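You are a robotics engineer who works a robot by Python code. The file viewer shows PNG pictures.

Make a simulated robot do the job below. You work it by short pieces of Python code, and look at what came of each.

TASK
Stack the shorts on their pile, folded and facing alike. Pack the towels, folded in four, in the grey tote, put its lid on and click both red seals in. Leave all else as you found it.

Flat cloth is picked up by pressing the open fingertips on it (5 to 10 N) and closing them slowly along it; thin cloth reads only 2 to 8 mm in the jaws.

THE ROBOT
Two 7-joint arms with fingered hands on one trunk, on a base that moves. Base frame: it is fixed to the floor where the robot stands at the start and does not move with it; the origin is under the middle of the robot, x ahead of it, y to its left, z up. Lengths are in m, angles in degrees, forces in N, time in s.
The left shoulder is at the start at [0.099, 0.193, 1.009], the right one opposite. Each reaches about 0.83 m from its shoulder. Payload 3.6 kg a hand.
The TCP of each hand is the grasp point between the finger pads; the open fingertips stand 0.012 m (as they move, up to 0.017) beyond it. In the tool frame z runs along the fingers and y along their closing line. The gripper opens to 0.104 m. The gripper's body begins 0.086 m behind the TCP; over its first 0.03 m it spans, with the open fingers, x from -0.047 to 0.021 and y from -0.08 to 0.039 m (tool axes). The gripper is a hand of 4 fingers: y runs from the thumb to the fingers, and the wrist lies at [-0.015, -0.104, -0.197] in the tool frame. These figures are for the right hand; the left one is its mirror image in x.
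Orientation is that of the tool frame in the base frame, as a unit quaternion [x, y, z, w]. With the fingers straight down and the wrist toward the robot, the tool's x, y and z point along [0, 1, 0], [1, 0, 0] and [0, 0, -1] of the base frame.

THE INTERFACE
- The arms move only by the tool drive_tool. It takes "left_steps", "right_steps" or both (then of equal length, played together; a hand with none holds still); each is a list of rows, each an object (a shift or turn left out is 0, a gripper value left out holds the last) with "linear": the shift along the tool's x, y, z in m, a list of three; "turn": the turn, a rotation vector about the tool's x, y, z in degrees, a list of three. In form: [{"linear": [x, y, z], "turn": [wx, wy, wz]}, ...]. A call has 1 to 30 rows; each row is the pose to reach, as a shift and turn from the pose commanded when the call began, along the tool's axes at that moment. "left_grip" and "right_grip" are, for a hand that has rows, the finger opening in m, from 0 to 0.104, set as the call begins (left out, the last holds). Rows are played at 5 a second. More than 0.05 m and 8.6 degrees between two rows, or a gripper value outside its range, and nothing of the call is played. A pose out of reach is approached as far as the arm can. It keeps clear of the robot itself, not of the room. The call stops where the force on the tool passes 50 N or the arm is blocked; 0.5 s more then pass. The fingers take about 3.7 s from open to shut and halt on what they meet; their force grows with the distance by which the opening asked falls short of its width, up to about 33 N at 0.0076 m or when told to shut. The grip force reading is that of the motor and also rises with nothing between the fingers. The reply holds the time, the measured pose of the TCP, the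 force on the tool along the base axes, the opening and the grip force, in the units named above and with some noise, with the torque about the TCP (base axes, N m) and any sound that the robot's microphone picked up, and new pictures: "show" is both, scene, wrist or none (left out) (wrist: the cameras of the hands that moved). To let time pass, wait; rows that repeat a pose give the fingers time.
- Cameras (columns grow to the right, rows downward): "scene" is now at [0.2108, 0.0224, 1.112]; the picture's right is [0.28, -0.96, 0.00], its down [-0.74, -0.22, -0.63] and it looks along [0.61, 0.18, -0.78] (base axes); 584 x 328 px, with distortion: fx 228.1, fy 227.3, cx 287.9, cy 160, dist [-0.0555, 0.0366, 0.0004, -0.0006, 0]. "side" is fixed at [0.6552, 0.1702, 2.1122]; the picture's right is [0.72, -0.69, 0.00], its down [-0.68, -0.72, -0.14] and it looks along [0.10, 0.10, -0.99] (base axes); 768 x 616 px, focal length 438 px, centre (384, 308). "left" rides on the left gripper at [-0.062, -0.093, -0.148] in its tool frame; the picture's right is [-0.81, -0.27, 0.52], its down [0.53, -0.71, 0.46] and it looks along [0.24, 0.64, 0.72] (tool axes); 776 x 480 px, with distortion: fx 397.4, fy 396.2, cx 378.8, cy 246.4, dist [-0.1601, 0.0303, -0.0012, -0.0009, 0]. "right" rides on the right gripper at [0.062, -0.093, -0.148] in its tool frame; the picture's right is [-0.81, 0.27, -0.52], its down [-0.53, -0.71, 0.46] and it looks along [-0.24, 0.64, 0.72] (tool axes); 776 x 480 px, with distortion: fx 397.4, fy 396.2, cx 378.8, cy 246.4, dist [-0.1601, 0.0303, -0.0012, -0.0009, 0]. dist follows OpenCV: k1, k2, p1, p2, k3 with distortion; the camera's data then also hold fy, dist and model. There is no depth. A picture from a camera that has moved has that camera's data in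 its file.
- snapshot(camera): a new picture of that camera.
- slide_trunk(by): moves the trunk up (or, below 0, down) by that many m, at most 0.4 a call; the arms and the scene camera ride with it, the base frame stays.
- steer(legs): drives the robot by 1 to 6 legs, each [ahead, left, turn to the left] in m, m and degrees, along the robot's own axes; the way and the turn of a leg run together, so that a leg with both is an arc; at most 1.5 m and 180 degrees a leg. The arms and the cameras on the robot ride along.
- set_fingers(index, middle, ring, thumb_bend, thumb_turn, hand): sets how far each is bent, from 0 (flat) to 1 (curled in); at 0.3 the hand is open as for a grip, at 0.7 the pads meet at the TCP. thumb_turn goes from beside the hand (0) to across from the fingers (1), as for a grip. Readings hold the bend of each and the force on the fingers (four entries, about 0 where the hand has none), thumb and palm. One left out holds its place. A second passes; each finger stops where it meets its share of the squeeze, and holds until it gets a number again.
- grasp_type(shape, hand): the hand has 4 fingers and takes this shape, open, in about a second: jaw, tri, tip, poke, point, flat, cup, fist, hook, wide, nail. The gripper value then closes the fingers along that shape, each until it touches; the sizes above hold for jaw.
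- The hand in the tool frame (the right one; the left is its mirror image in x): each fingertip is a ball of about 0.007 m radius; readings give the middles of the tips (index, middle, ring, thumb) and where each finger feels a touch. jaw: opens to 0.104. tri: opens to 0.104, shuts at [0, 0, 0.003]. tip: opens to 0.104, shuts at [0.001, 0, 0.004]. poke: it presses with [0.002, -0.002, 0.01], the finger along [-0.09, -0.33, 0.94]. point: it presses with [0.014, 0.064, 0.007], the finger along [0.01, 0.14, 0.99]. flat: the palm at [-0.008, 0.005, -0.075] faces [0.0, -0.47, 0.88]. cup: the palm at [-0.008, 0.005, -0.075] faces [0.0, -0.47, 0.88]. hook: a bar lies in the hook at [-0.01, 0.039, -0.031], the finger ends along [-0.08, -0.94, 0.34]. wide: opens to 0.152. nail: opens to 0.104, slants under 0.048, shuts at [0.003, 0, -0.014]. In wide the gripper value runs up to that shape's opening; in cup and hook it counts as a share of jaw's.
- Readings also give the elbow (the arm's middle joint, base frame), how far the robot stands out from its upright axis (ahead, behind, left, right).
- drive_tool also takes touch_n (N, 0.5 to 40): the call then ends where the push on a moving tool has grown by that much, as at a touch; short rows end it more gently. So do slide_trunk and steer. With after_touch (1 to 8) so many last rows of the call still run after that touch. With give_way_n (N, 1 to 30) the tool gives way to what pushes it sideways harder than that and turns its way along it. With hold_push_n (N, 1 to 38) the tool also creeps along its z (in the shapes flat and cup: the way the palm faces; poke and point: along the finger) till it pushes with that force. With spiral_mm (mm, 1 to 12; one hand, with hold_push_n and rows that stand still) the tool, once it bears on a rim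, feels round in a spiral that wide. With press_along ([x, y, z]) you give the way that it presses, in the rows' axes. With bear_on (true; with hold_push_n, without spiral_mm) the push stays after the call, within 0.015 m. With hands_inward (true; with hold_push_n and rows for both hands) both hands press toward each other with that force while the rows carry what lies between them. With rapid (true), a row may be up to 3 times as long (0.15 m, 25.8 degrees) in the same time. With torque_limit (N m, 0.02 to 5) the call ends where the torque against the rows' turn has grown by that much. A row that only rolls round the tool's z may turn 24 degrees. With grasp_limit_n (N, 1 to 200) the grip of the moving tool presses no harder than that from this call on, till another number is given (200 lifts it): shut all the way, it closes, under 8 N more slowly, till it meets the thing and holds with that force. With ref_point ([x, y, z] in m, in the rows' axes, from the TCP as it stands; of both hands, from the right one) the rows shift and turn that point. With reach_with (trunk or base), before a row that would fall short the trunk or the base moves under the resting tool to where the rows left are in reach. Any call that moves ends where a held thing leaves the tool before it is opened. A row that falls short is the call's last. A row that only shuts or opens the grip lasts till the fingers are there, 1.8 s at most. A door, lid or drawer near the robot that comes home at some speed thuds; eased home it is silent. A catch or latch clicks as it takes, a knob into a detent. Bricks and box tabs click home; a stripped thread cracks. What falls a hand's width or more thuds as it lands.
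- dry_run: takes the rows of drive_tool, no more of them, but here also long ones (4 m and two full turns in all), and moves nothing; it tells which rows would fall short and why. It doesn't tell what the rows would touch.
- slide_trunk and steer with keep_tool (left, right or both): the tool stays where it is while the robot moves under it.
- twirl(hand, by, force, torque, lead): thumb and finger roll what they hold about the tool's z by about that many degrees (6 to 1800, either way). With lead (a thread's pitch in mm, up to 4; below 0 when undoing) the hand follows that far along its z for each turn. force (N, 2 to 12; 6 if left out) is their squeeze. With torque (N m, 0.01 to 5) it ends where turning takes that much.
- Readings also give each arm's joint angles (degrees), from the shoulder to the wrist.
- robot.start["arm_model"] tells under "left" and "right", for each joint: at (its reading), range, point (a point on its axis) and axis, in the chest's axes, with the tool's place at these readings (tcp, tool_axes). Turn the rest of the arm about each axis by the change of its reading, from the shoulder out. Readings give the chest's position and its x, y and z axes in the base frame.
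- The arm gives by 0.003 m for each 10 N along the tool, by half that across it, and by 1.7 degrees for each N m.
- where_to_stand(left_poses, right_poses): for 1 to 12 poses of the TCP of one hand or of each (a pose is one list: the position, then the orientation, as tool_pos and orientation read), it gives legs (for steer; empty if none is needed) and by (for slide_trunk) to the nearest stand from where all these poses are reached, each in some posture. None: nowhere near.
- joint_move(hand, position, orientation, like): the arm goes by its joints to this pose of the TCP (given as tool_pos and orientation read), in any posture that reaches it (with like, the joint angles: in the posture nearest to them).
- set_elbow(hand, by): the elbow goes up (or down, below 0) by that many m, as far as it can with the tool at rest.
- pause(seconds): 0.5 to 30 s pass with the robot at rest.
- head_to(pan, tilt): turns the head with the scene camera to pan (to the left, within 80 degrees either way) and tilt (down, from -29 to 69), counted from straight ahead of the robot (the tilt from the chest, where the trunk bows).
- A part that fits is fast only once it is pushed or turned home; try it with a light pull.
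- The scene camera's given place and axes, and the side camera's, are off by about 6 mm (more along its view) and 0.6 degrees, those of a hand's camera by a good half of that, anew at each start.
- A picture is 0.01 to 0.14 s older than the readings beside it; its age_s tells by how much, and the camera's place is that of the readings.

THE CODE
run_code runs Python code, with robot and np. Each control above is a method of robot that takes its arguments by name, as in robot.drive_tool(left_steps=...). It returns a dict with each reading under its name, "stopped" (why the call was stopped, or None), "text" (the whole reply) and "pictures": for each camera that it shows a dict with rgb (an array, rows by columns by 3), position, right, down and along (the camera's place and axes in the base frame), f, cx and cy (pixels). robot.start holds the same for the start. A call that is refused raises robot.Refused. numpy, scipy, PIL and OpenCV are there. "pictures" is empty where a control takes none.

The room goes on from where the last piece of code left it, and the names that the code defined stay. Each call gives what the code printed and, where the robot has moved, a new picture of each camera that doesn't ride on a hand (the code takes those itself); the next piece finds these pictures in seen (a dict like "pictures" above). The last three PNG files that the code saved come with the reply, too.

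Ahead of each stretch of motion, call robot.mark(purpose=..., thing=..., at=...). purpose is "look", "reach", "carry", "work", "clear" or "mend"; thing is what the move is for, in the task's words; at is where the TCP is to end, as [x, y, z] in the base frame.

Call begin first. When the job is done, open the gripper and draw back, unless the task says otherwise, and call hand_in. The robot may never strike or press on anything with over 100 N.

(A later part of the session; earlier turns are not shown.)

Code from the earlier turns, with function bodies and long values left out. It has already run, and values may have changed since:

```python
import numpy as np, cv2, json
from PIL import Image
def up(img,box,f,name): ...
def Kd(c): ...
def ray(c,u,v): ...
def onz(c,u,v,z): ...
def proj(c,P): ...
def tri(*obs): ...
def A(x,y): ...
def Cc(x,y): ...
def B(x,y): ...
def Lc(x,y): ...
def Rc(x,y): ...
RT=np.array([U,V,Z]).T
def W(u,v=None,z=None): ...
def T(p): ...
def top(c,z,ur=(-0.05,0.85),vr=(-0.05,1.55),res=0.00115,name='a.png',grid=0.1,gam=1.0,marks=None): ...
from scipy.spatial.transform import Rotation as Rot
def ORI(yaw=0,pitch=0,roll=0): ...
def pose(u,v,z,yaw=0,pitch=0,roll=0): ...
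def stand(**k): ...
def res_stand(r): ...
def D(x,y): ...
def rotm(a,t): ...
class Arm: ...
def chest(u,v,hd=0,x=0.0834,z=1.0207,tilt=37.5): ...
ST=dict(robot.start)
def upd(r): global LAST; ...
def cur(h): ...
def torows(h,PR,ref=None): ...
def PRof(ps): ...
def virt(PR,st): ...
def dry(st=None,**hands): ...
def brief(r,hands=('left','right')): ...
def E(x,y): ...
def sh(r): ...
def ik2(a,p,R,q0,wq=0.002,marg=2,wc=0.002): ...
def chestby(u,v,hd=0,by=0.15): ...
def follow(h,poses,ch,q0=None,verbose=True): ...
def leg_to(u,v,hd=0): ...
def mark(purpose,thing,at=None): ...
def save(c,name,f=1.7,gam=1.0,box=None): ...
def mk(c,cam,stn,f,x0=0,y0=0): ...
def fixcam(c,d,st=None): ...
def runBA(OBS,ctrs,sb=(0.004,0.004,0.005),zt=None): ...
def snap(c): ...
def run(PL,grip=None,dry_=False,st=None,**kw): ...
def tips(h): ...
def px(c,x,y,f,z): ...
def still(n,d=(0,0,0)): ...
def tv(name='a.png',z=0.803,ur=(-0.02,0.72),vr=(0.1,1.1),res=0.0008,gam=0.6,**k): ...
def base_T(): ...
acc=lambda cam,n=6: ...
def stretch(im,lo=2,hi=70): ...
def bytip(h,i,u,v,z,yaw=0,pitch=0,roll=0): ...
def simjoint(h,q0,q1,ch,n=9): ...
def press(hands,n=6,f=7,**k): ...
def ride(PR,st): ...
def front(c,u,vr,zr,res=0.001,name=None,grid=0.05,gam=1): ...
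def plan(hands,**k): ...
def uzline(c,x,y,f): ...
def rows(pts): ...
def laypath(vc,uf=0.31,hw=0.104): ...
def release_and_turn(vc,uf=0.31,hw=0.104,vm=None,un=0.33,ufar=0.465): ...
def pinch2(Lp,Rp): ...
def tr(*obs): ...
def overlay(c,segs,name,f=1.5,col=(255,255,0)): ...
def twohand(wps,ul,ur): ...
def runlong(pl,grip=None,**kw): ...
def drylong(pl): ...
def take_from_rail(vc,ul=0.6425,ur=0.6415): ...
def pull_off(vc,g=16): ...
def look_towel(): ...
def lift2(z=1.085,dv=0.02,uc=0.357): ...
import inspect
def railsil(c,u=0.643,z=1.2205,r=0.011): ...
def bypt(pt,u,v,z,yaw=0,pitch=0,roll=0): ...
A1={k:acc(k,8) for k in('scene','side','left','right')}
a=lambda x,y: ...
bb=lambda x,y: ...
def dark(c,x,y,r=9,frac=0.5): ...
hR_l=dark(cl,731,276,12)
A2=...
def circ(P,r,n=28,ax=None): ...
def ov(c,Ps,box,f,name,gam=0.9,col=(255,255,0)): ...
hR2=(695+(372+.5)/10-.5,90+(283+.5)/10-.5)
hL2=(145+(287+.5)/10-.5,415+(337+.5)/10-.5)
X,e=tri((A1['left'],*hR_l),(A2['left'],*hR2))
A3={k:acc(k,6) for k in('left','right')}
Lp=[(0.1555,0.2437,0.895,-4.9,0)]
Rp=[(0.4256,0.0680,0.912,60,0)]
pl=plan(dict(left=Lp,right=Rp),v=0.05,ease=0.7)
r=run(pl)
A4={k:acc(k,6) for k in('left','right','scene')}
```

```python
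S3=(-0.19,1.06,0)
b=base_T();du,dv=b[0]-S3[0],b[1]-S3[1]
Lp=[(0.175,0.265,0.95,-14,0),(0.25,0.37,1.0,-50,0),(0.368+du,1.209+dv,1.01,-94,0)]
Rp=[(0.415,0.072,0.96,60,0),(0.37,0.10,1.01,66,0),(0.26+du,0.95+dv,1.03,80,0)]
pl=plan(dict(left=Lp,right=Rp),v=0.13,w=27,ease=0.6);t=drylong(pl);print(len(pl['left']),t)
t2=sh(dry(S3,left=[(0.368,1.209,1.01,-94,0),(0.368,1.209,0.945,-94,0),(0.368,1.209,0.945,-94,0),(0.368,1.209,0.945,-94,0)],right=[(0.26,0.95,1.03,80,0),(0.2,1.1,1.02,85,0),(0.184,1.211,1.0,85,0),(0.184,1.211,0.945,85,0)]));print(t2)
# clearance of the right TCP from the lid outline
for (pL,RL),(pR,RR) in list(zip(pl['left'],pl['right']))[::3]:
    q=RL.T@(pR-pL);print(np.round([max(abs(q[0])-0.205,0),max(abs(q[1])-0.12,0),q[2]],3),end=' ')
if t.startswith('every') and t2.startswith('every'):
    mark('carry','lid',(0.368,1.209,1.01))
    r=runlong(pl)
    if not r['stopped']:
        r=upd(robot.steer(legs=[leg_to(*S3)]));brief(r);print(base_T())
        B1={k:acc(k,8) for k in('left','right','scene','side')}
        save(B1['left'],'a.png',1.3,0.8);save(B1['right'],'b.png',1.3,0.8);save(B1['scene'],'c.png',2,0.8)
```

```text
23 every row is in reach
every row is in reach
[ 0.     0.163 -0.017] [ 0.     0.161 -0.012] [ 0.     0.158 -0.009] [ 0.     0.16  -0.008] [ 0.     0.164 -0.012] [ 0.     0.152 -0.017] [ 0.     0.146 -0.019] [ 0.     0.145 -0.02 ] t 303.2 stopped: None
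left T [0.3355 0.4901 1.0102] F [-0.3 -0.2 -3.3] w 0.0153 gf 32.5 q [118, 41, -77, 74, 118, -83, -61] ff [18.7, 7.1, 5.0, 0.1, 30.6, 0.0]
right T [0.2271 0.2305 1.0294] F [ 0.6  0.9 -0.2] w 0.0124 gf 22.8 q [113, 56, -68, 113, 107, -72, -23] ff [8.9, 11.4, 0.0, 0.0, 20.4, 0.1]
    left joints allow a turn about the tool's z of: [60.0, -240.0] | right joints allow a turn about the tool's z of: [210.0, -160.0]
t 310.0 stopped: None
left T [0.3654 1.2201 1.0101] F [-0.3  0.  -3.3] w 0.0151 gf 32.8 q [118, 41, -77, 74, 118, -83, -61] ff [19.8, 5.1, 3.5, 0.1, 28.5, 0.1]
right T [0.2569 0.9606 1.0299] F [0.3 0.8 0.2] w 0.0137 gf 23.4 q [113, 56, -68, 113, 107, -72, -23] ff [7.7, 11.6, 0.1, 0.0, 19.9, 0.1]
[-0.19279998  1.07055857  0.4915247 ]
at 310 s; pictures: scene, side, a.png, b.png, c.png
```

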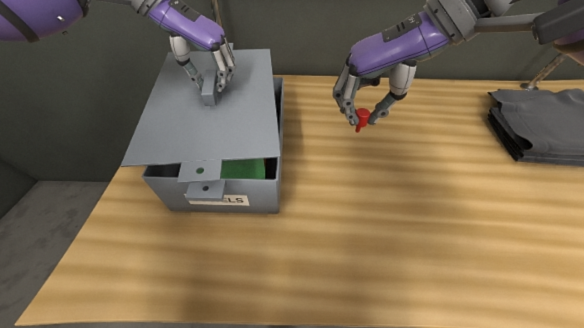

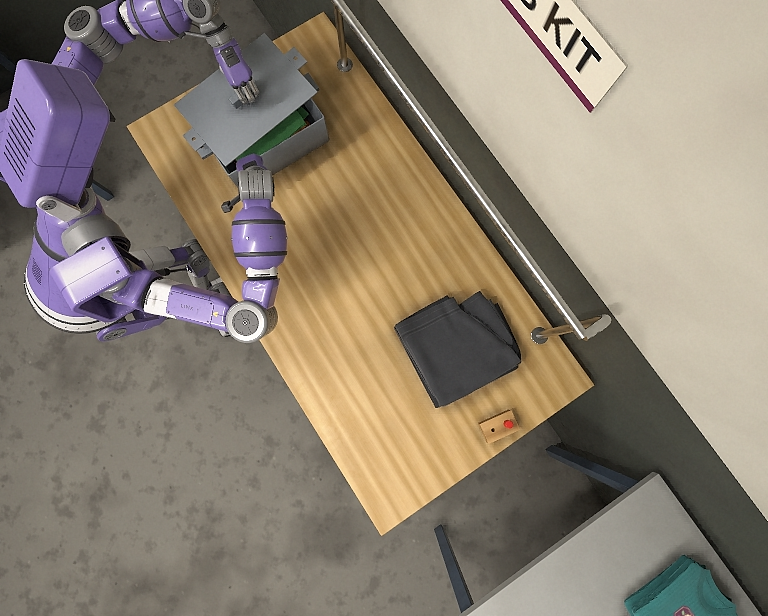

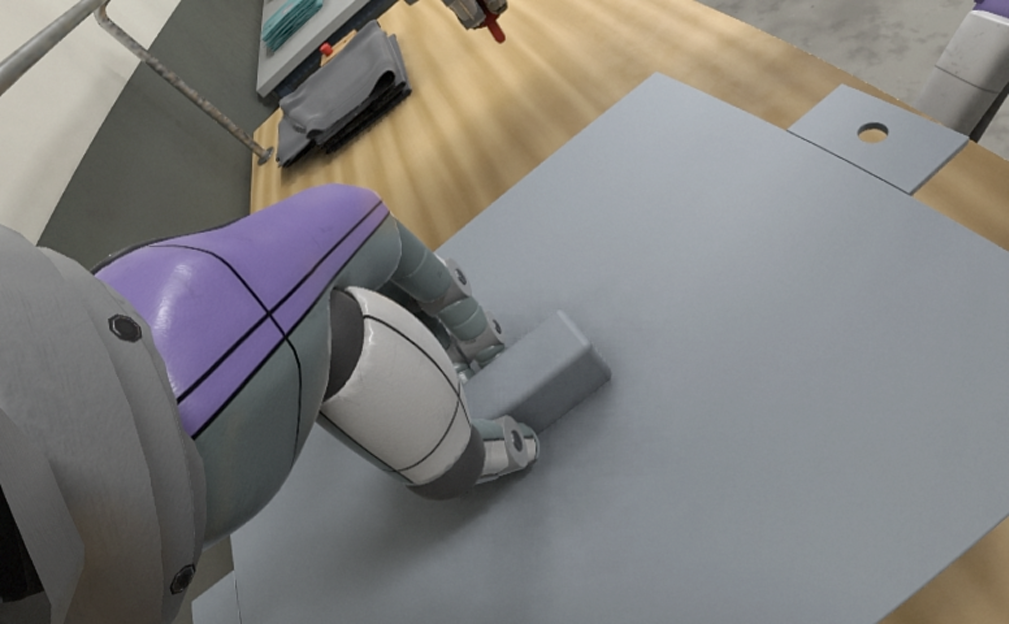

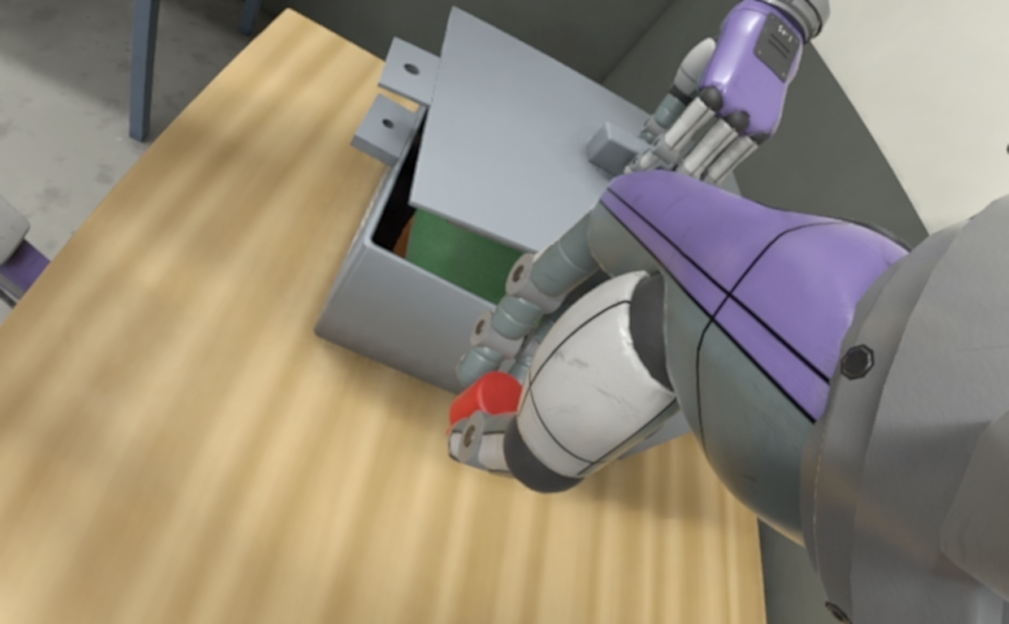

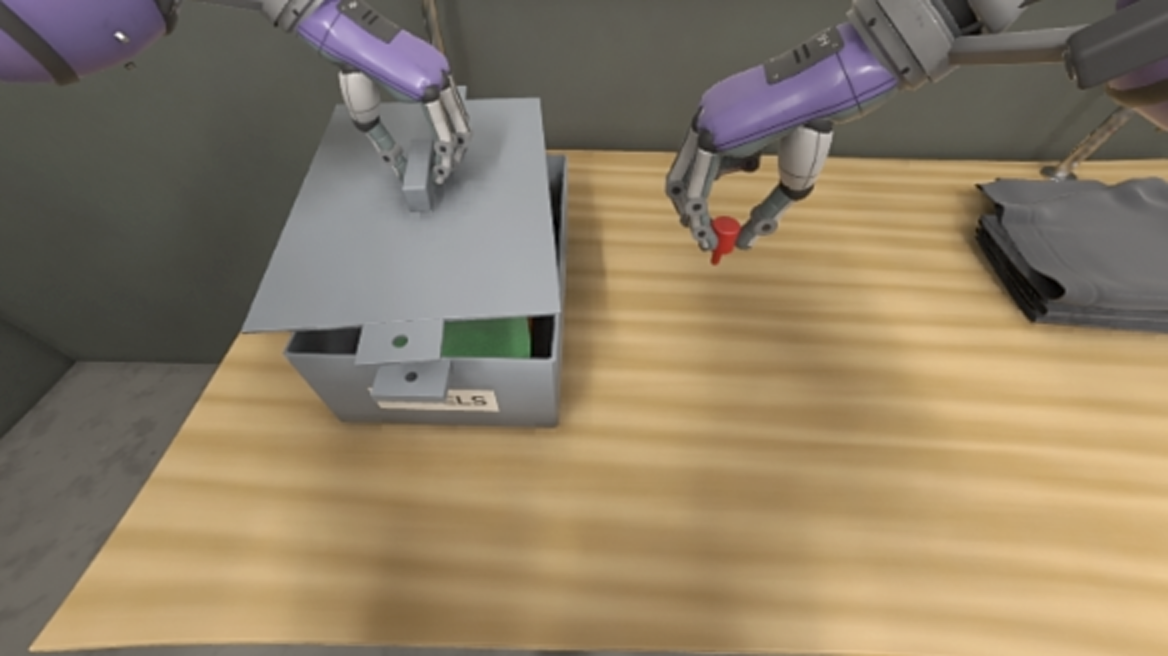

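```python
from scipy.optimize import least_squares
from scipy.ndimage import map_coordinates, gaussian_filter
def Rm_(x): return Rot.from_rotvec(np.radians(x[3:6])).as_matrix()
def body(x,P): return W(np.atleast_2d(P)@Rm_(x).T+np.array(x[:3]))
LA,LB,LT,LW,LH=0.164,0.1195,0.202,0.03,0.183
obs=[('left',657/1.3,71/1.3,(-LA,-LB,0)),('left',841/1.3,84/1.3,(-LT,-LW,0)),('left',969/1.3,136/1.3,(-LT,LW,0)),('left',873/1.3,132/1.3,(-LH,0,0)),
('right',453/1.3,7/1.3,(-LA,LB,0)),('right',409/1.3,202/1.3,(-LA,-LB,0)),('right',411.5/1.3,69/1.3,(-LH,0,0)),
('scene',241/2,331/2,(-LA,LB,0)),('scene',560/2,313/2,(-LA,-LB,0)),('scene',540/2,98/2,(LA,-LB,0)),('scene',400/2,341/2,(-LH,0,0)),('side',264,34,(LA,LB,0)),('side',175.5,102,(-LA,LB,0))]
def res(x): return np.concatenate([proj(B1[k],body(x,P))[0]-(a-.2,b-.2) for k,a,b,P in obs])
s=least_squares(res,[0.365,1.22,0.992,0,0,0]);XL=s.x;print(XL.round(4),s.fun.round(1))
def lidpts(d=None):
    a,b,t,w,h=d or (LA,LB,LT,LW,LH)
    o=[(-a,-b),(a,-b),(a,-w),(t,-w),(t,w),(a,w),(a,b),(-a,b),(-a,w),(-t,w),(-t,-w),(-a,-w),(-a,-b)]
    P=np.vstack([np.linspace(p+(0,),q+(0,),max(3,int(np.hypot(p[0]-q[0],p[1]-q[1])/0.01))) for p,q in zip(o,o[1:])])
    return np.vstack([P,circ((h,0,0),0.006,10),circ((-h,0,0),0.006,10)])
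XT=np.array([0.3672,1.2096,0.9285,0,0,-0.5])
ov(B1['scene'],[body(XL,lidpts()),body(XT,lidpts())],(110,30,300,220),5.5,'a.png')
ov(B1['right'],[body(XL,lidpts()),body(XT,lidpts())],(230,0,450,270),4,'b.png')
ov(B1['side'],[body(XL,lidpts()),body(XT,lidpts())],(165,25,340,200),6,'c.png')
```

```text
[ 0.3653  1.2204  0.9932  0.849  -3.3294  5.8639] [ 0.2 -0.4  3.  -2.4  3.7 -1.3  0.9 -0.7  2.5  2.9  3.2  4.8  1.5  4.9
  1.1 -0.1  0.3 -0.2  0.5 -0.9  0.6  0.7  1.6 -1.7 -0.3  2.6]
at 310 s; pictures: a.png, b.png, c.png
```

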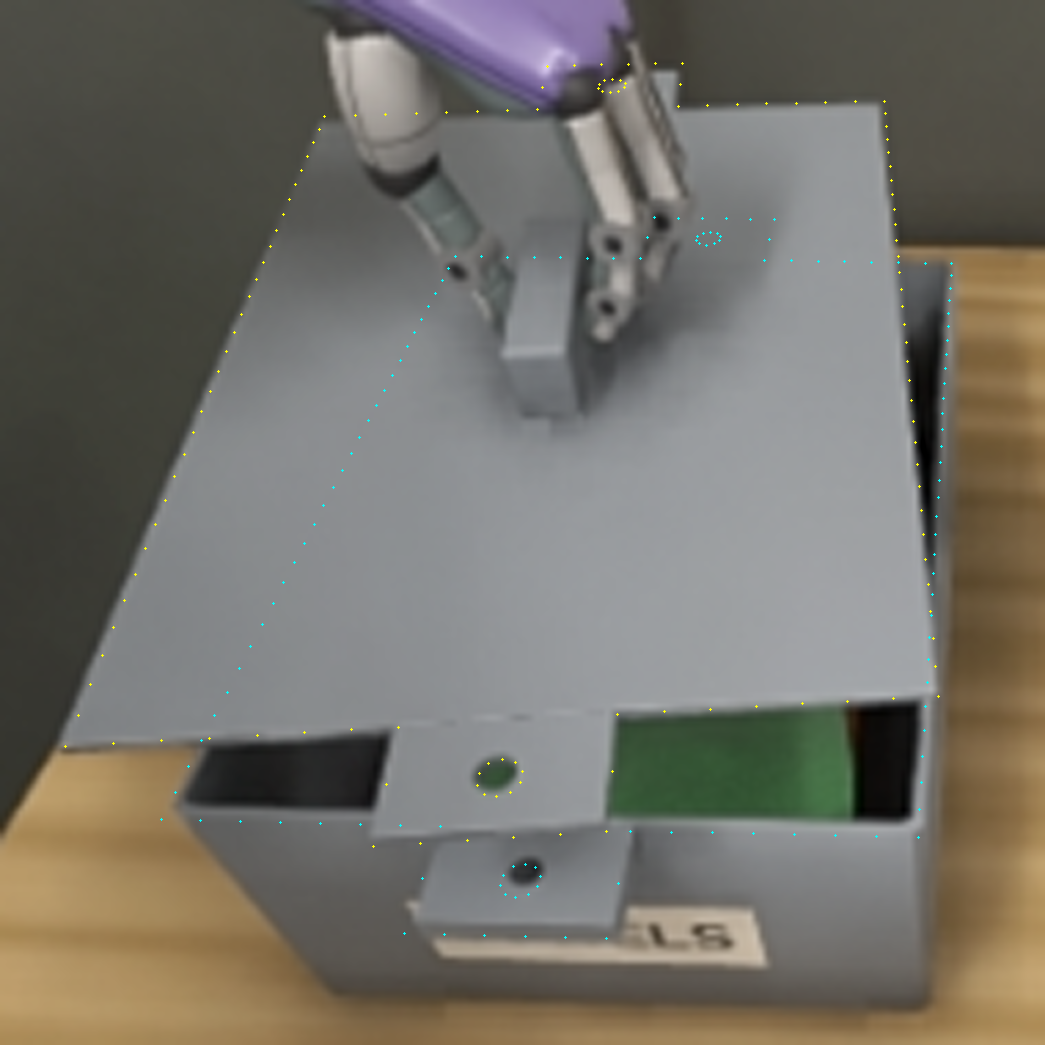

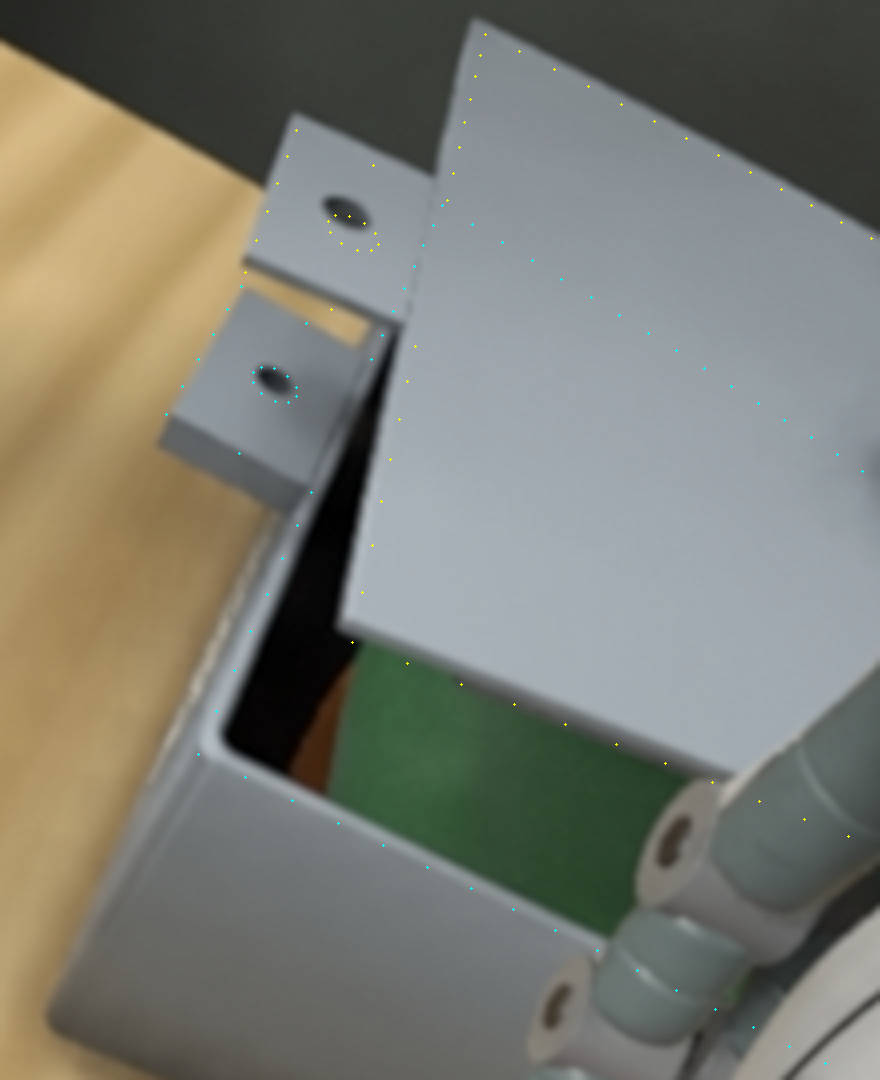

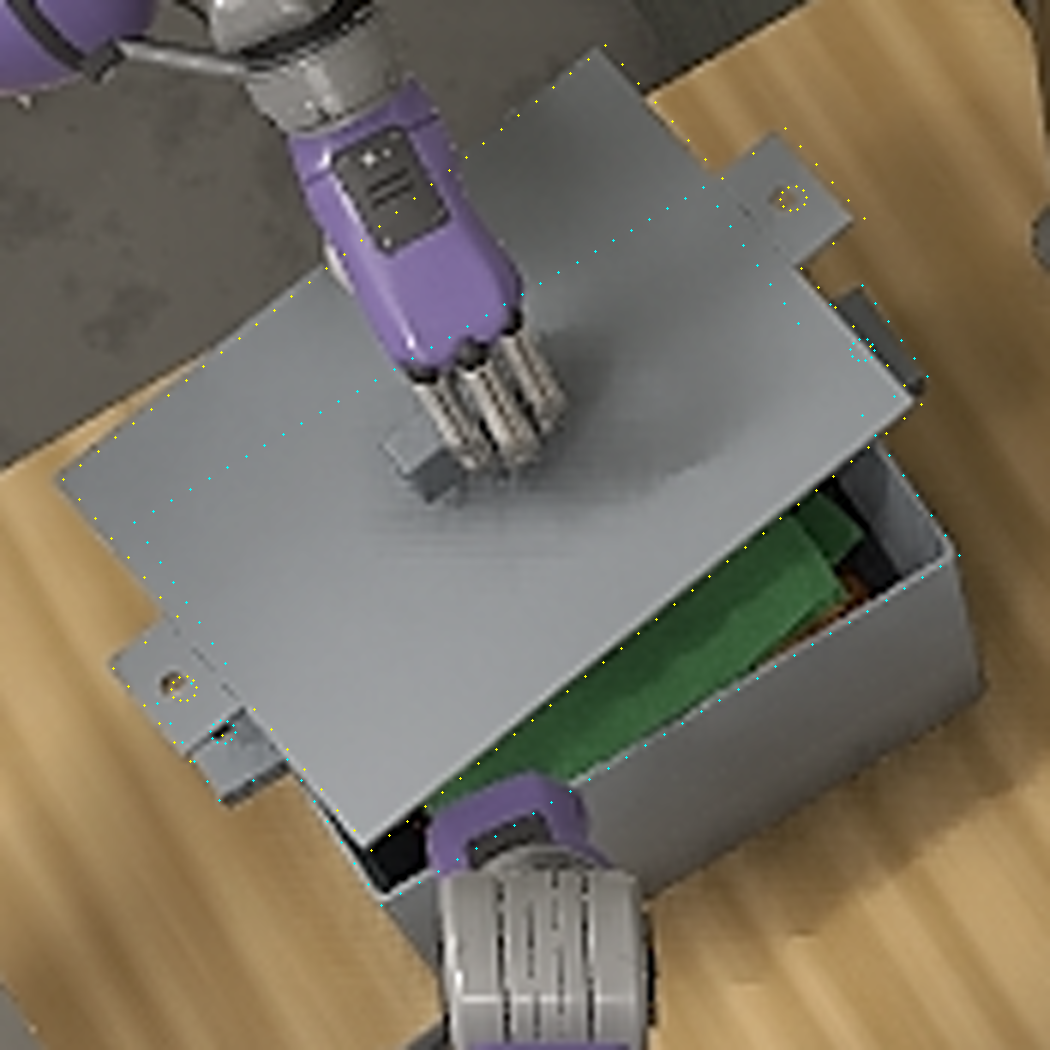

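```python
import copy
def P_(box,f): return lambda x,y:(box[0]+(x+.5)/f-.5,box[1]+(y+.5)/f-.5)
def mp(n,d):
    a,b,t,w,h=d
    return {'NL':(-a,b,0),'NR':(-a,-b,0),'FL':(a,b,0),'FR':(a,-b,0),'nl':(-t,w,0),'nr':(-t,-w,0),'fl':(t,w,0),'fr':(t,-w,0),'nh':(-h,0,0),'fh':(h,0,0)}[n]
def adj(c,e):
    c=dict(c);R=Rot.from_rotvec(e[3:6]).as_matrix()
    c['position']=np.array(c['position'])+e[:3]
    for k in('right','down','along'): c[k]=R@np.array(c[k])
    return c
def fit2(C,OL,OT,xl,xt,d0=(0.163,0.1185,0.2,0.03,0.1825),sp=0.002,sr=0.004,fixd=False):
    cams=list(C)
    def unpack(p): return p[:6],np.r_[p[6:9],0,0,p[9]],p[10:15],p[15:17],{k:adj(C[k],p[17+6*i:23+6*i]) for i,k in enumerate(cams)}
    def res(p):
        xl,xt_,d,dt,CC=unpack(p);o=[]
        for k,n,q in OL: o+=list((proj(CC[k],body(xl,mp(n,d)))[0]-q)/0.5)
        for k,n,q in OT: o+=list((proj(CC[k],body(xt_,mp(n,np.r_[d[:2]+dt,d[2:]])))[0]-q)/0.5)
        e=p[17:].reshape(-1,6);o+=list((e[:,:3]/sp).ravel())+list((e[:,3:]/sr).ravel())+list((d-d0)/(0.0002 if fixd else 0.003))+list(dt/0.002)
        o+=list((xt_[[0,1,2,5]]-xt[[0,1,2,5]])/[0.003,0.003,0.002,0.4])
        return np.array(o)
    p0=np.r_[xl,xt[:3],xt[5],d0,0,0,np.zeros(6*len(cams))];s=least_squares(res,p0,x_scale='jac')
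    xl,xt_,d,dt,CC=unpack(s.x);n=2*(len(OL)+len(OT))
    print('lid',xl.round(4),'\ntote',xt_.round(4),'\ndims',d.round(4),dt.round(4),'\nres px',(s.fun[:n]*0.5).round(1),'\ncam',s.x[17:].reshape(-1,6).round(4))
    cov=np.linalg.inv(s.jac.T@s.jac);J=np.zeros((4,len(p0)));J[[0,1,2,3],[0,1,2,5]]=1;J[[0,1,2,3],[6,7,8,9]]=-1
    print('rel',(xl-xt_).round(4),'sd',np.sqrt(np.diag(J@cov@J.T)).round(4),np.sqrt(np.diag(cov))[3:5].round(2))
    return xl,xt_,d,CC
s_=P_((110,30),5.5);r_=P_((230,0),4);d_=P_((165,25),6);l_=P_((0,0),1.3)
OL=[('scene','NL',s_(62,746)),('scene','NR',s_(935,690)),('scene','FR',s_(882,103)),('scene','FL',s_(320,120)),('scene','nl',s_(373,836)),('scene','nr',s_(606,820)),('scene','nh',s_(495,773)),('scene','fr',s_(680,70)),
('right','NL',r_(474,18)),('right','NR',r_(338,626)),('right','nl',r_(294,113)),('right','nr',r_(243,258)),('right','nh',r_(346,213)),
('side','NL',d_(57,480)),('side','FL',d_(596,48)),('side','FR',d_(915,399)),('side','NR',d_(366,848)),('side','nh',d_(175,684)),('side','fh',d_(787,197)),
('left','NR',l_(657,71)),('left','nr',l_(841,84)),('left','nl',l_(969,136)),('left','nh',l_(873,132)),('left','fr',l_(192,603))]
OT=[('scene','NL',s_(175,803)),('scene','NR',s_(922,826)),('scene','FR',s_(953,263)),('scene','nh',s_(526,871)),('scene','nl',s_(418,920)),('scene','nr',s_(617,926)),
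('right','NR',r_(208,750)),('right','nh',r_(274,380)),('right','nl',r_(246,288)),('right','nr',r_(172,414)),('side','NR',d_(383,898)),('side','FR',d_(953,555))]
# unobstructed overhead view of the tote from before
save(A1['side'],'a.png',7,0.8,box=(180,50,335,200))
XL,XT2,LD,CC=fit2(B1,OL,OT,XL,XT)
save(B1['scene'],'b.png',14,0.9,box=(335,90,395,145));save(B1['left'],'c.png',14,0.9,box=(340,0,410,45))
```

```text
lid [ 0.3632  1.2219  0.9924  0.8488 -2.7111  6.236 ] 
tote [ 0.368   1.2082  0.9286  0.      0.     -0.526 ] 
dims [0.1642 0.1192 0.1997 0.0297 0.1824] [-0.0027 -0.0015] 
res px [-0.3  0.   0.6  0.5 -0.3  0.1  0.4  0.   0.   0.1 -0.   0.2  0.6  0.1
 -0.3 -0.1 -0.1 -0.4  0.5 -0.6  0.1  0.7  0.4 -0.4 -0.3  0.6 -0.5 -0.2
  0.3 -0.3  0.   0.4 -0.2 -0.1  0.4  0.3 -0.4  0.2 -0.2  0.5  0.1 -0.3
  0.1  0.2  0.  -0.3 -0.  -0.1  0.4  0.4 -0.4 -0.5  0.1 -0.3  0.4  0.
 -0.7 -0.3 -0.6 -0.4 -0.4  0.4 -0.1  0.4 -0.  -0.5 -0.2 -0.1  0.3  0.
  0.1 -0.2] 
cam [[-0.0013  0.0002  0.0014  0.0017  0.0006 -0.0027]
 [ 0.0019  0.0003 -0.0002 -0.0035  0.0002 -0.    ]
 [-0.0007  0.0007 -0.0012  0.0003  0.0003  0.0016]
 [-0.0001 -0.0004 -0.0001 -0.0006  0.0002 -0.0002]]
rel [-4.8000e-03  1.3700e-02  6.3700e-02  8.4880e-01 -2.7111e+00  6.7620e+00] sd [0.0004 0.0007 0.0007 0.1579] [0.18 0.16]
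at 310 s; pictures: a.png, b.png, c.png
```

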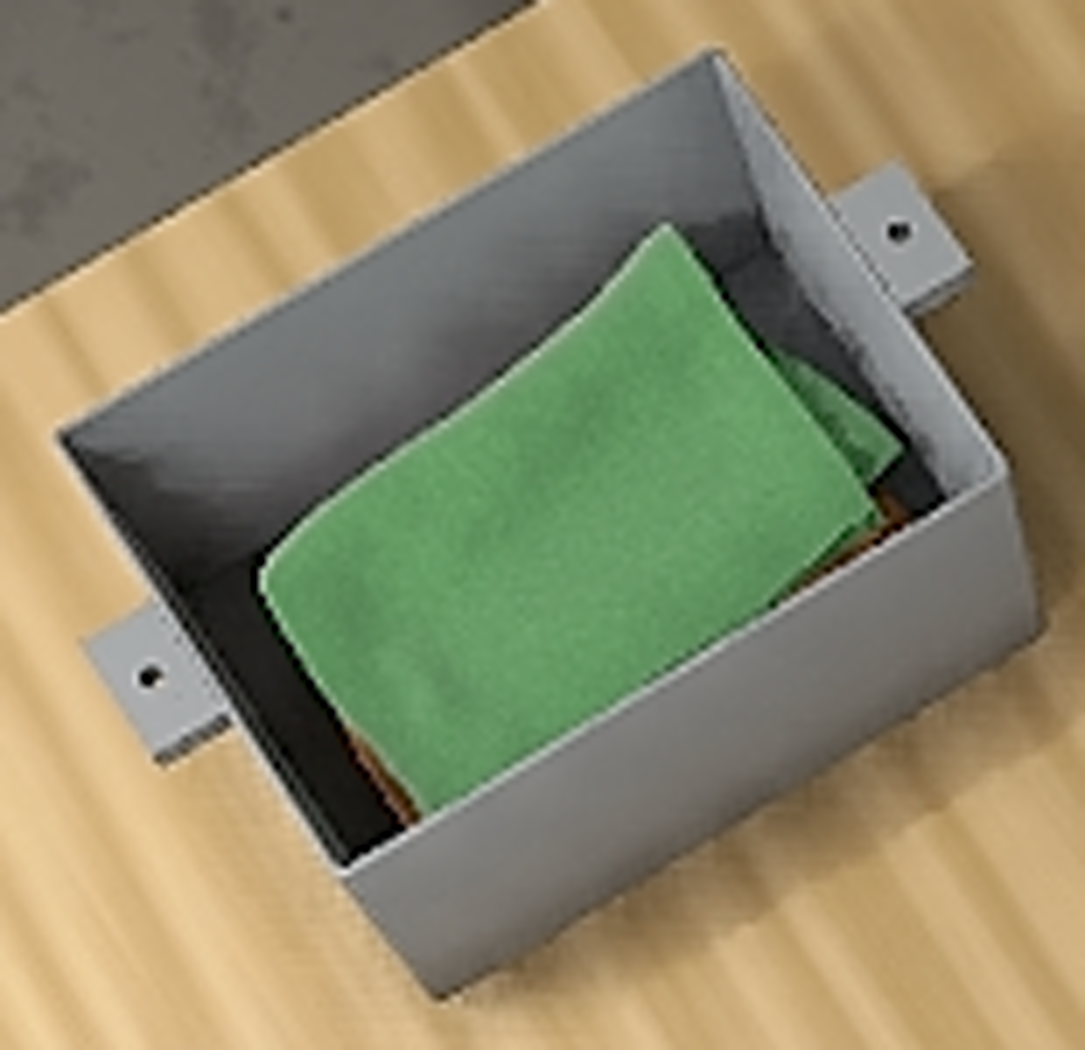

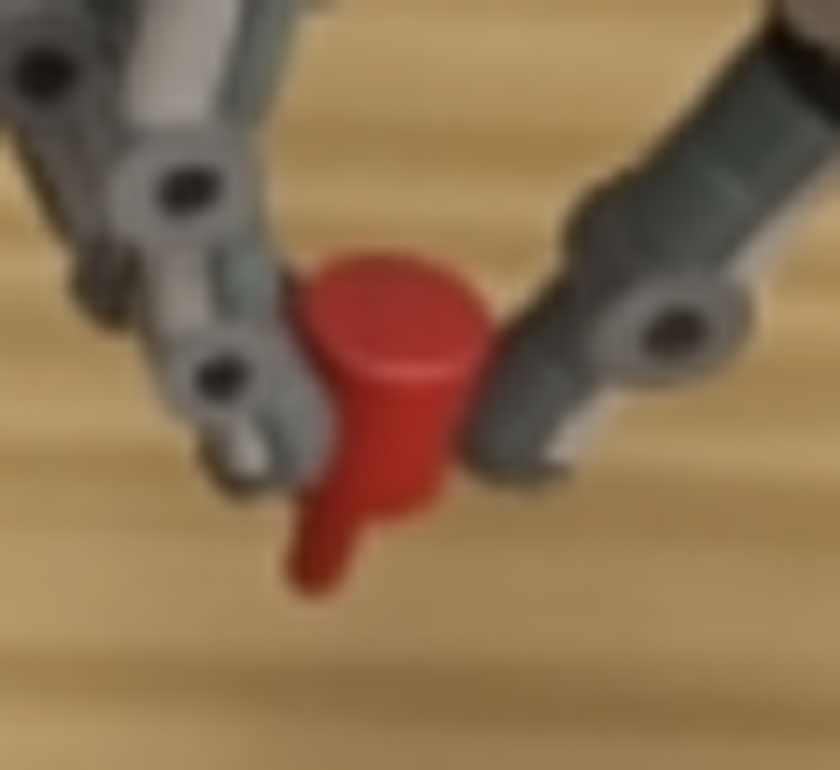

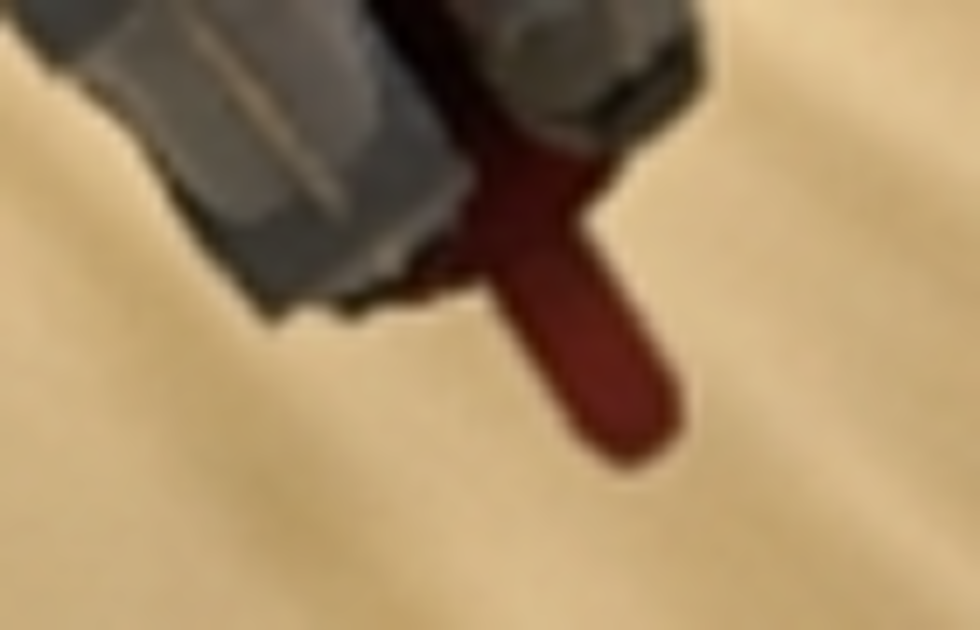

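```python
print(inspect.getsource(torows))
a_=P_((180,50),7)
OTS=[('side','NL',a_(55,435)),('side','FL',a_(718,47)),('side','FR',a_(1005,468)),('side','NR',a_(342,877)),('side','nh',a_(151,677)),('side','fh',a_(898,231))]
XL,XT2,LD,CC=fit2(B1,OL,OT+OTS,XL,XT)
def lidmove(xl,xg):
    p,R=cur('left');dR=RT@Rm_(xg)@Rm_(xl).T@RT.T
    return (W(xg[:3])+dR@(p-W(xl[:3])),dR@R)
XG=XT2.copy();XG[2]=0.949
XM=XG.copy();XM[2]=0.972
pl=plan(dict(left=[lidmove(XL,XM),lidmove(XL,XG)],right=[(0.215,1.05,1.028,83,0),(0.19,1.11,1.02,85,0)]),v=0.085,w=10,ease=0.6);t=drylong(pl);print(len(pl['left']),t,T(pl['left'][-1][0]))
if t.startswith('every'):
    mark('carry','lid',T(pl['left'][-1][0]))
    r=run(pl)
    B2={k:acc(k,8) for k in('left','right','scene','side')}
    ov(B2['scene'],[body(XG,lidpts(LD))],(110,50,300,220),5.5,'a.png')
    ov(B2['right'],[body(XG,lidpts(LD))],(0,0,776,480),1.4,'b.png')
    ov(B2['left'],[body(XG,lidpts(LD))],(0,0,776,480),1.4,'c.png')
```

```text
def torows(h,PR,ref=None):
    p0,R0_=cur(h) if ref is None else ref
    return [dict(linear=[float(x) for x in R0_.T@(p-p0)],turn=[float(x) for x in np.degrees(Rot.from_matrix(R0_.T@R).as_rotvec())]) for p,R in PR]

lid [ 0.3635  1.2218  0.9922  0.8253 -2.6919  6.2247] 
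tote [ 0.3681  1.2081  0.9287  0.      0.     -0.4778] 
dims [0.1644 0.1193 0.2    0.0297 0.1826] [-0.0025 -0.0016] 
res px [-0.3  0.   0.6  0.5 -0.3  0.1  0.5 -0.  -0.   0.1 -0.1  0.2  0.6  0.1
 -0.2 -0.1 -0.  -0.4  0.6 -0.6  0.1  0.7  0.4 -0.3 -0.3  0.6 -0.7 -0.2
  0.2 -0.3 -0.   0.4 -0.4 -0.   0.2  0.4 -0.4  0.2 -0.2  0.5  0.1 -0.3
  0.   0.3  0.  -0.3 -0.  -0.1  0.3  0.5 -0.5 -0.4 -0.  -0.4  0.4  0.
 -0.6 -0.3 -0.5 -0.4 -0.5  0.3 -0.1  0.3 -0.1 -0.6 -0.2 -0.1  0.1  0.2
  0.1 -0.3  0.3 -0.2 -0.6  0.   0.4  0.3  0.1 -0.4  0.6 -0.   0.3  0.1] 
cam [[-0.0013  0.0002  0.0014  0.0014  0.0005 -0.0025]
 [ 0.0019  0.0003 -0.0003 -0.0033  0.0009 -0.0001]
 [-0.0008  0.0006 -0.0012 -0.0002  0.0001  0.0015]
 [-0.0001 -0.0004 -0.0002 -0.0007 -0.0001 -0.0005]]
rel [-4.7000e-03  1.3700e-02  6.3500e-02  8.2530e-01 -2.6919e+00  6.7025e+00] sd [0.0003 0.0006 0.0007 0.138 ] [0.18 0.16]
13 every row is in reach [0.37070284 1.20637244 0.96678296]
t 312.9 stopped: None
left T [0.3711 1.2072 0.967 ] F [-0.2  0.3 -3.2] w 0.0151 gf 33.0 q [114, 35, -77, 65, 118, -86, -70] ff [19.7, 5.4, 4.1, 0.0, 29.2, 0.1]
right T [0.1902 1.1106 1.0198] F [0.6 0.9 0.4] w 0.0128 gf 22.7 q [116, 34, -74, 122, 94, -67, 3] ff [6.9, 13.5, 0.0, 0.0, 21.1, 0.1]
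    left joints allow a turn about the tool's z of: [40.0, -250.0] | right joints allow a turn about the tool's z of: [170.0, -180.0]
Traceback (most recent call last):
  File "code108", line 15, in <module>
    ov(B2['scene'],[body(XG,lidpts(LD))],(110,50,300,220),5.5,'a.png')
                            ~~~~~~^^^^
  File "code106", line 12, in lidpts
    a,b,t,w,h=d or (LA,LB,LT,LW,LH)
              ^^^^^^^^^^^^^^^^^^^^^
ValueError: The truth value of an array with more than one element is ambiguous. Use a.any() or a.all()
at 313 s; pictures: scene, side
```

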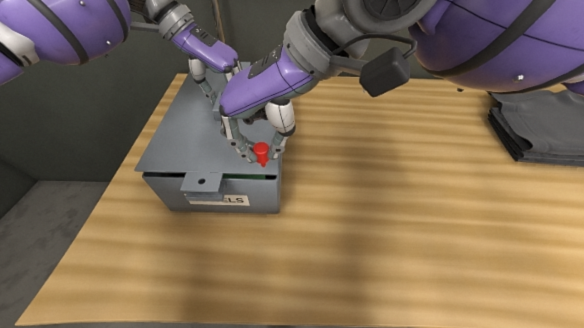

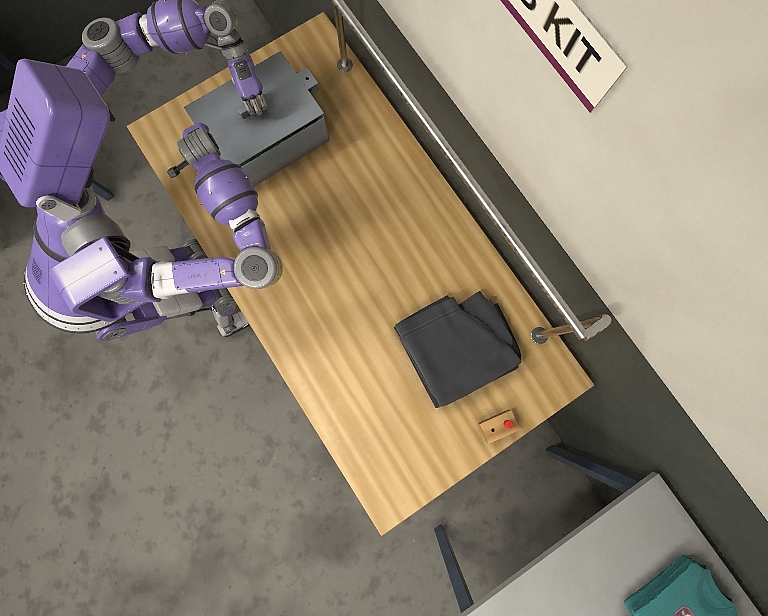

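```python
LD=tuple(LD)
ov(B2['scene'],[body(XG,lidpts(LD)),body(XT2,lidpts(LD))],(125,140,295,220),6.5,'a.png')
ov(B2['right'],[body(XG,lidpts(LD)),body(XT2,lidpts(LD))],(200,40,480,400),3.2,'b.png')
ov(B2['side'],[body(XG,lidpts(LD)),body(XT2,lidpts(LD))],(175,45,340,195),7,'c.png')
```

```text
at 313 s; pictures: a.png, b.png, c.png
```

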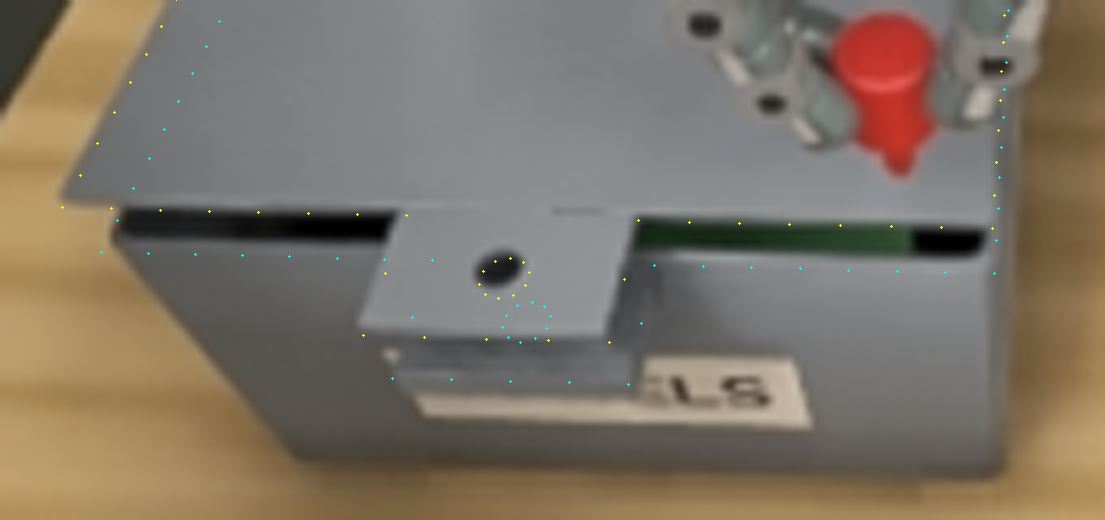

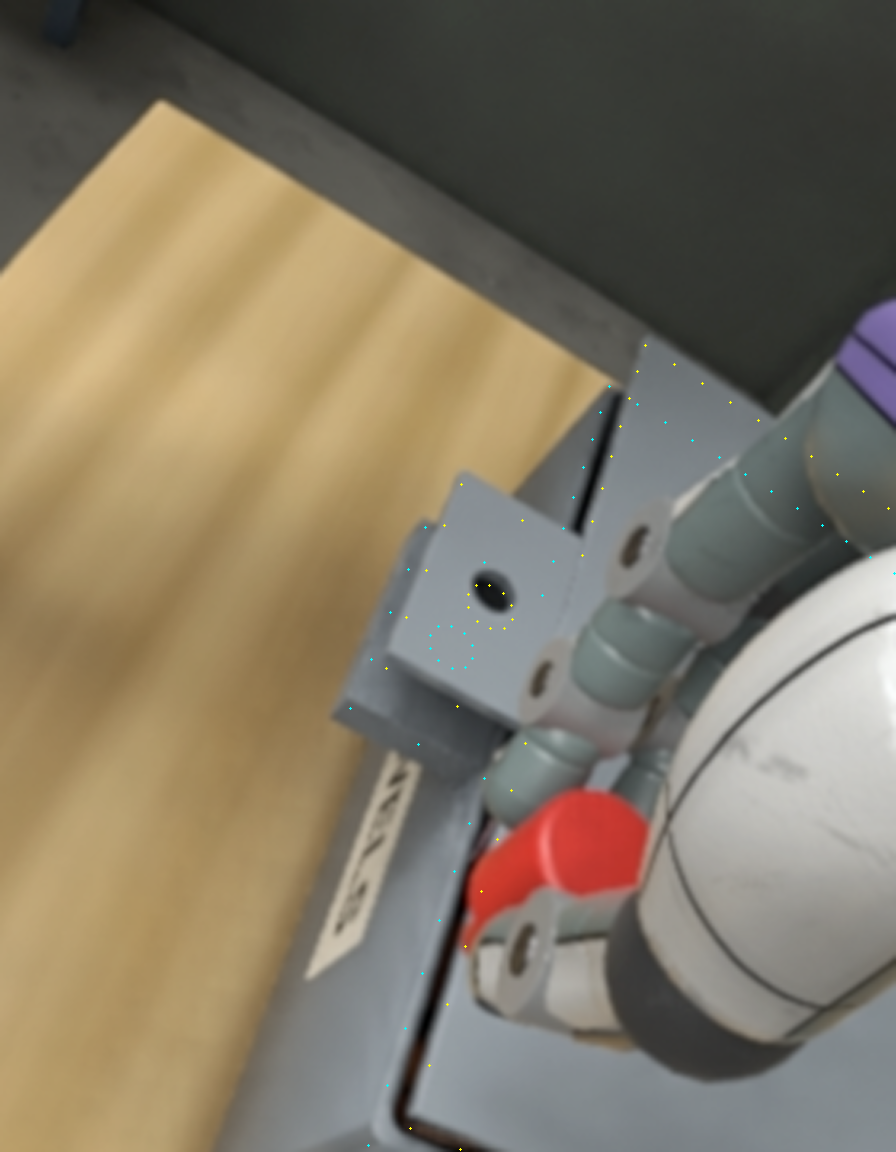

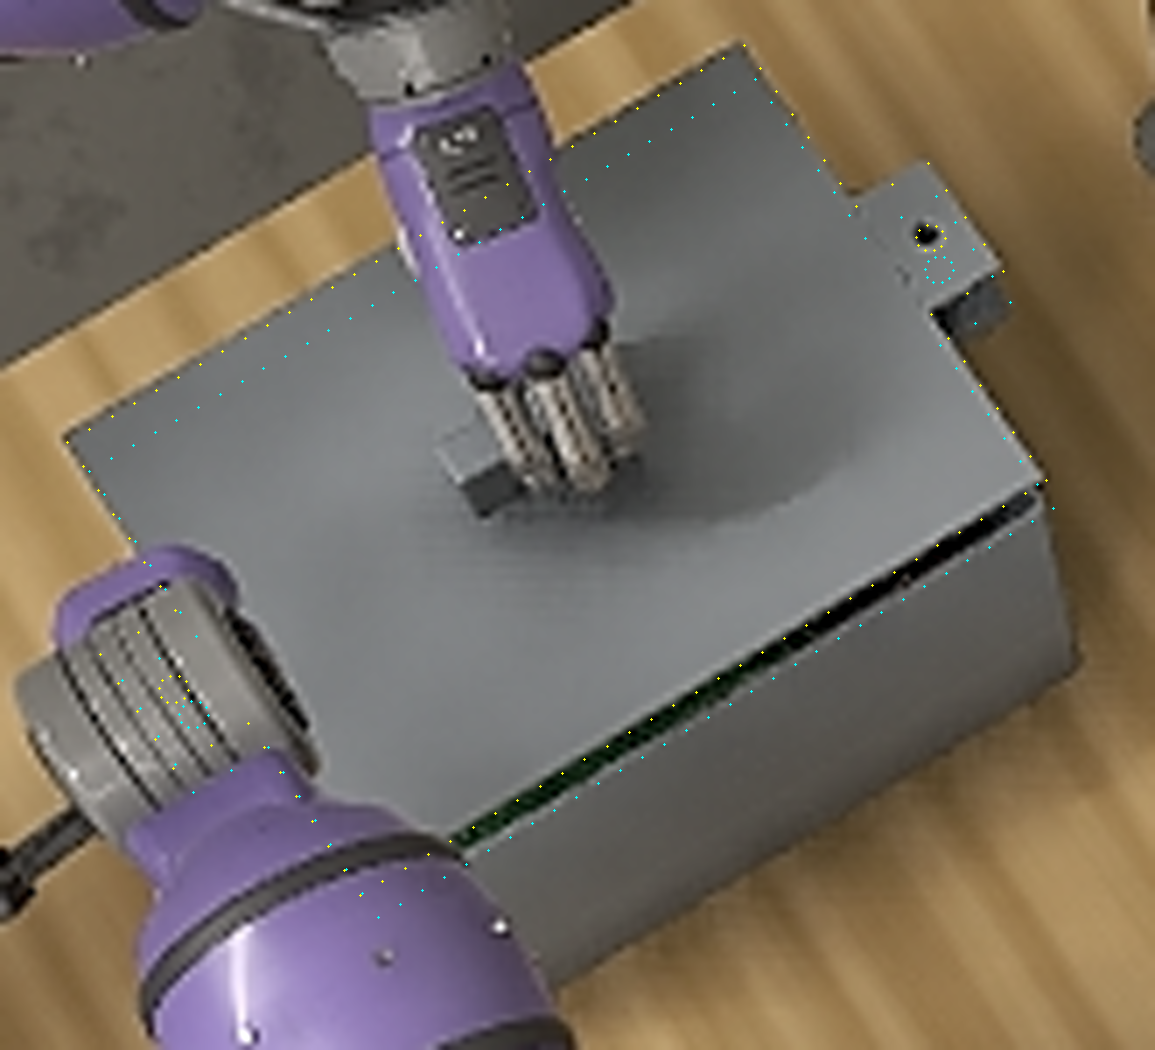

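```python
print(np.array(B2['scene']['position'])-np.array(B1['scene']['position']))
s2=P_((125,140),6.5);r2=P_((200,40),3.2);d2=P_((175,45),7)
OL2=[('scene','NL',s2(58,196)),('scene','nl',s2(358,324)),('scene','nr',s2(607,334)),('scene','nh',s2(499,269)),
('right','NL',r2(647,333)),('right','nl',r2(463,469)),('right','nr',r2(387,648)),('right','nh',r2(493,591)),('right','NR',r2(406,1114)),
('side','NL',d2(61,436)),('side','FL',d2(741,41)),('side','FR',d2(1045,475)),('side','fh',d2(927,234)),('side','fl',d2(921,159)),('side','fr',d2(1001,266))]
OT2=[o for o in OT if o[0]!='right']+OTS+[('right','nl',r2(424,517)),('right','nr',r2(347,692)),('right','NR',r2(372,1137))]
XL2,XT3,_,CC=fit2({k:B2[k] for k in('scene','right','side')},OL2,OT2,XG,XT2,d0=LD,fixd=True)
ov(B2['left'],[body(XL2,lidpts(LD))],(0,0,776,480),1.4,'a.png')
save(B2['right'],'b.png',9,0.8,box=(285,175,395,295));save(B2['left'],'c.png',8,0.8,box=(540,0,690,110))
```

```text
[2.98179340e-04 5.97371500e-04 9.88816557e-05]
lid [ 0.3679  1.2085  0.9506 -0.0964  0.1486 -0.6913] 
tote [ 0.3676  1.2076  0.9303  0.      0.     -0.6261] 
dims [0.1645 0.1193 0.2    0.0295 0.1826] [-0.0025 -0.0011] 
res px [ 0.1  0.2  0.3  0.3 -0.4 -0.2  0.2 -0.   0.5  0.  -0.  -0.3 -0.   0.4
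 -0.4 -0.2  0.2 -0.1  0.   0.  -0.  -0.1 -0.4  0.1 -0.1 -0.   0.5  0.1
 -0.2  0.1 -0.   0.5  0.  -0.1  0.5 -0.3  0.4  0.1 -0.5 -0.2 -0.6 -0.2
 -0.1  0.4  0.1 -0.2  0.  -0.4 -0.8 -0.2  0.4  0.5 -0.1 -0.2  0.4 -0.
  0.3  0.1 -0.2 -0.3 -0.2  0.9  0.2 -0.4] 
cam [[-0.0013  0.0012  0.0003 -0.0019  0.0002  0.0003]
 [ 0.0017 -0.0006 -0.0017 -0.0011 -0.0025  0.003 ]
 [-0.0001 -0.0004 -0.0001 -0.0003  0.0009 -0.0018]]
rel [ 0.0004  0.0009  0.0203 -0.0964  0.1486 -0.0651] sd [0.0004 0.001  0.0016 0.199 ] [0.34 0.32]
at 313 s; pictures: a.png, b.png, c.png
```

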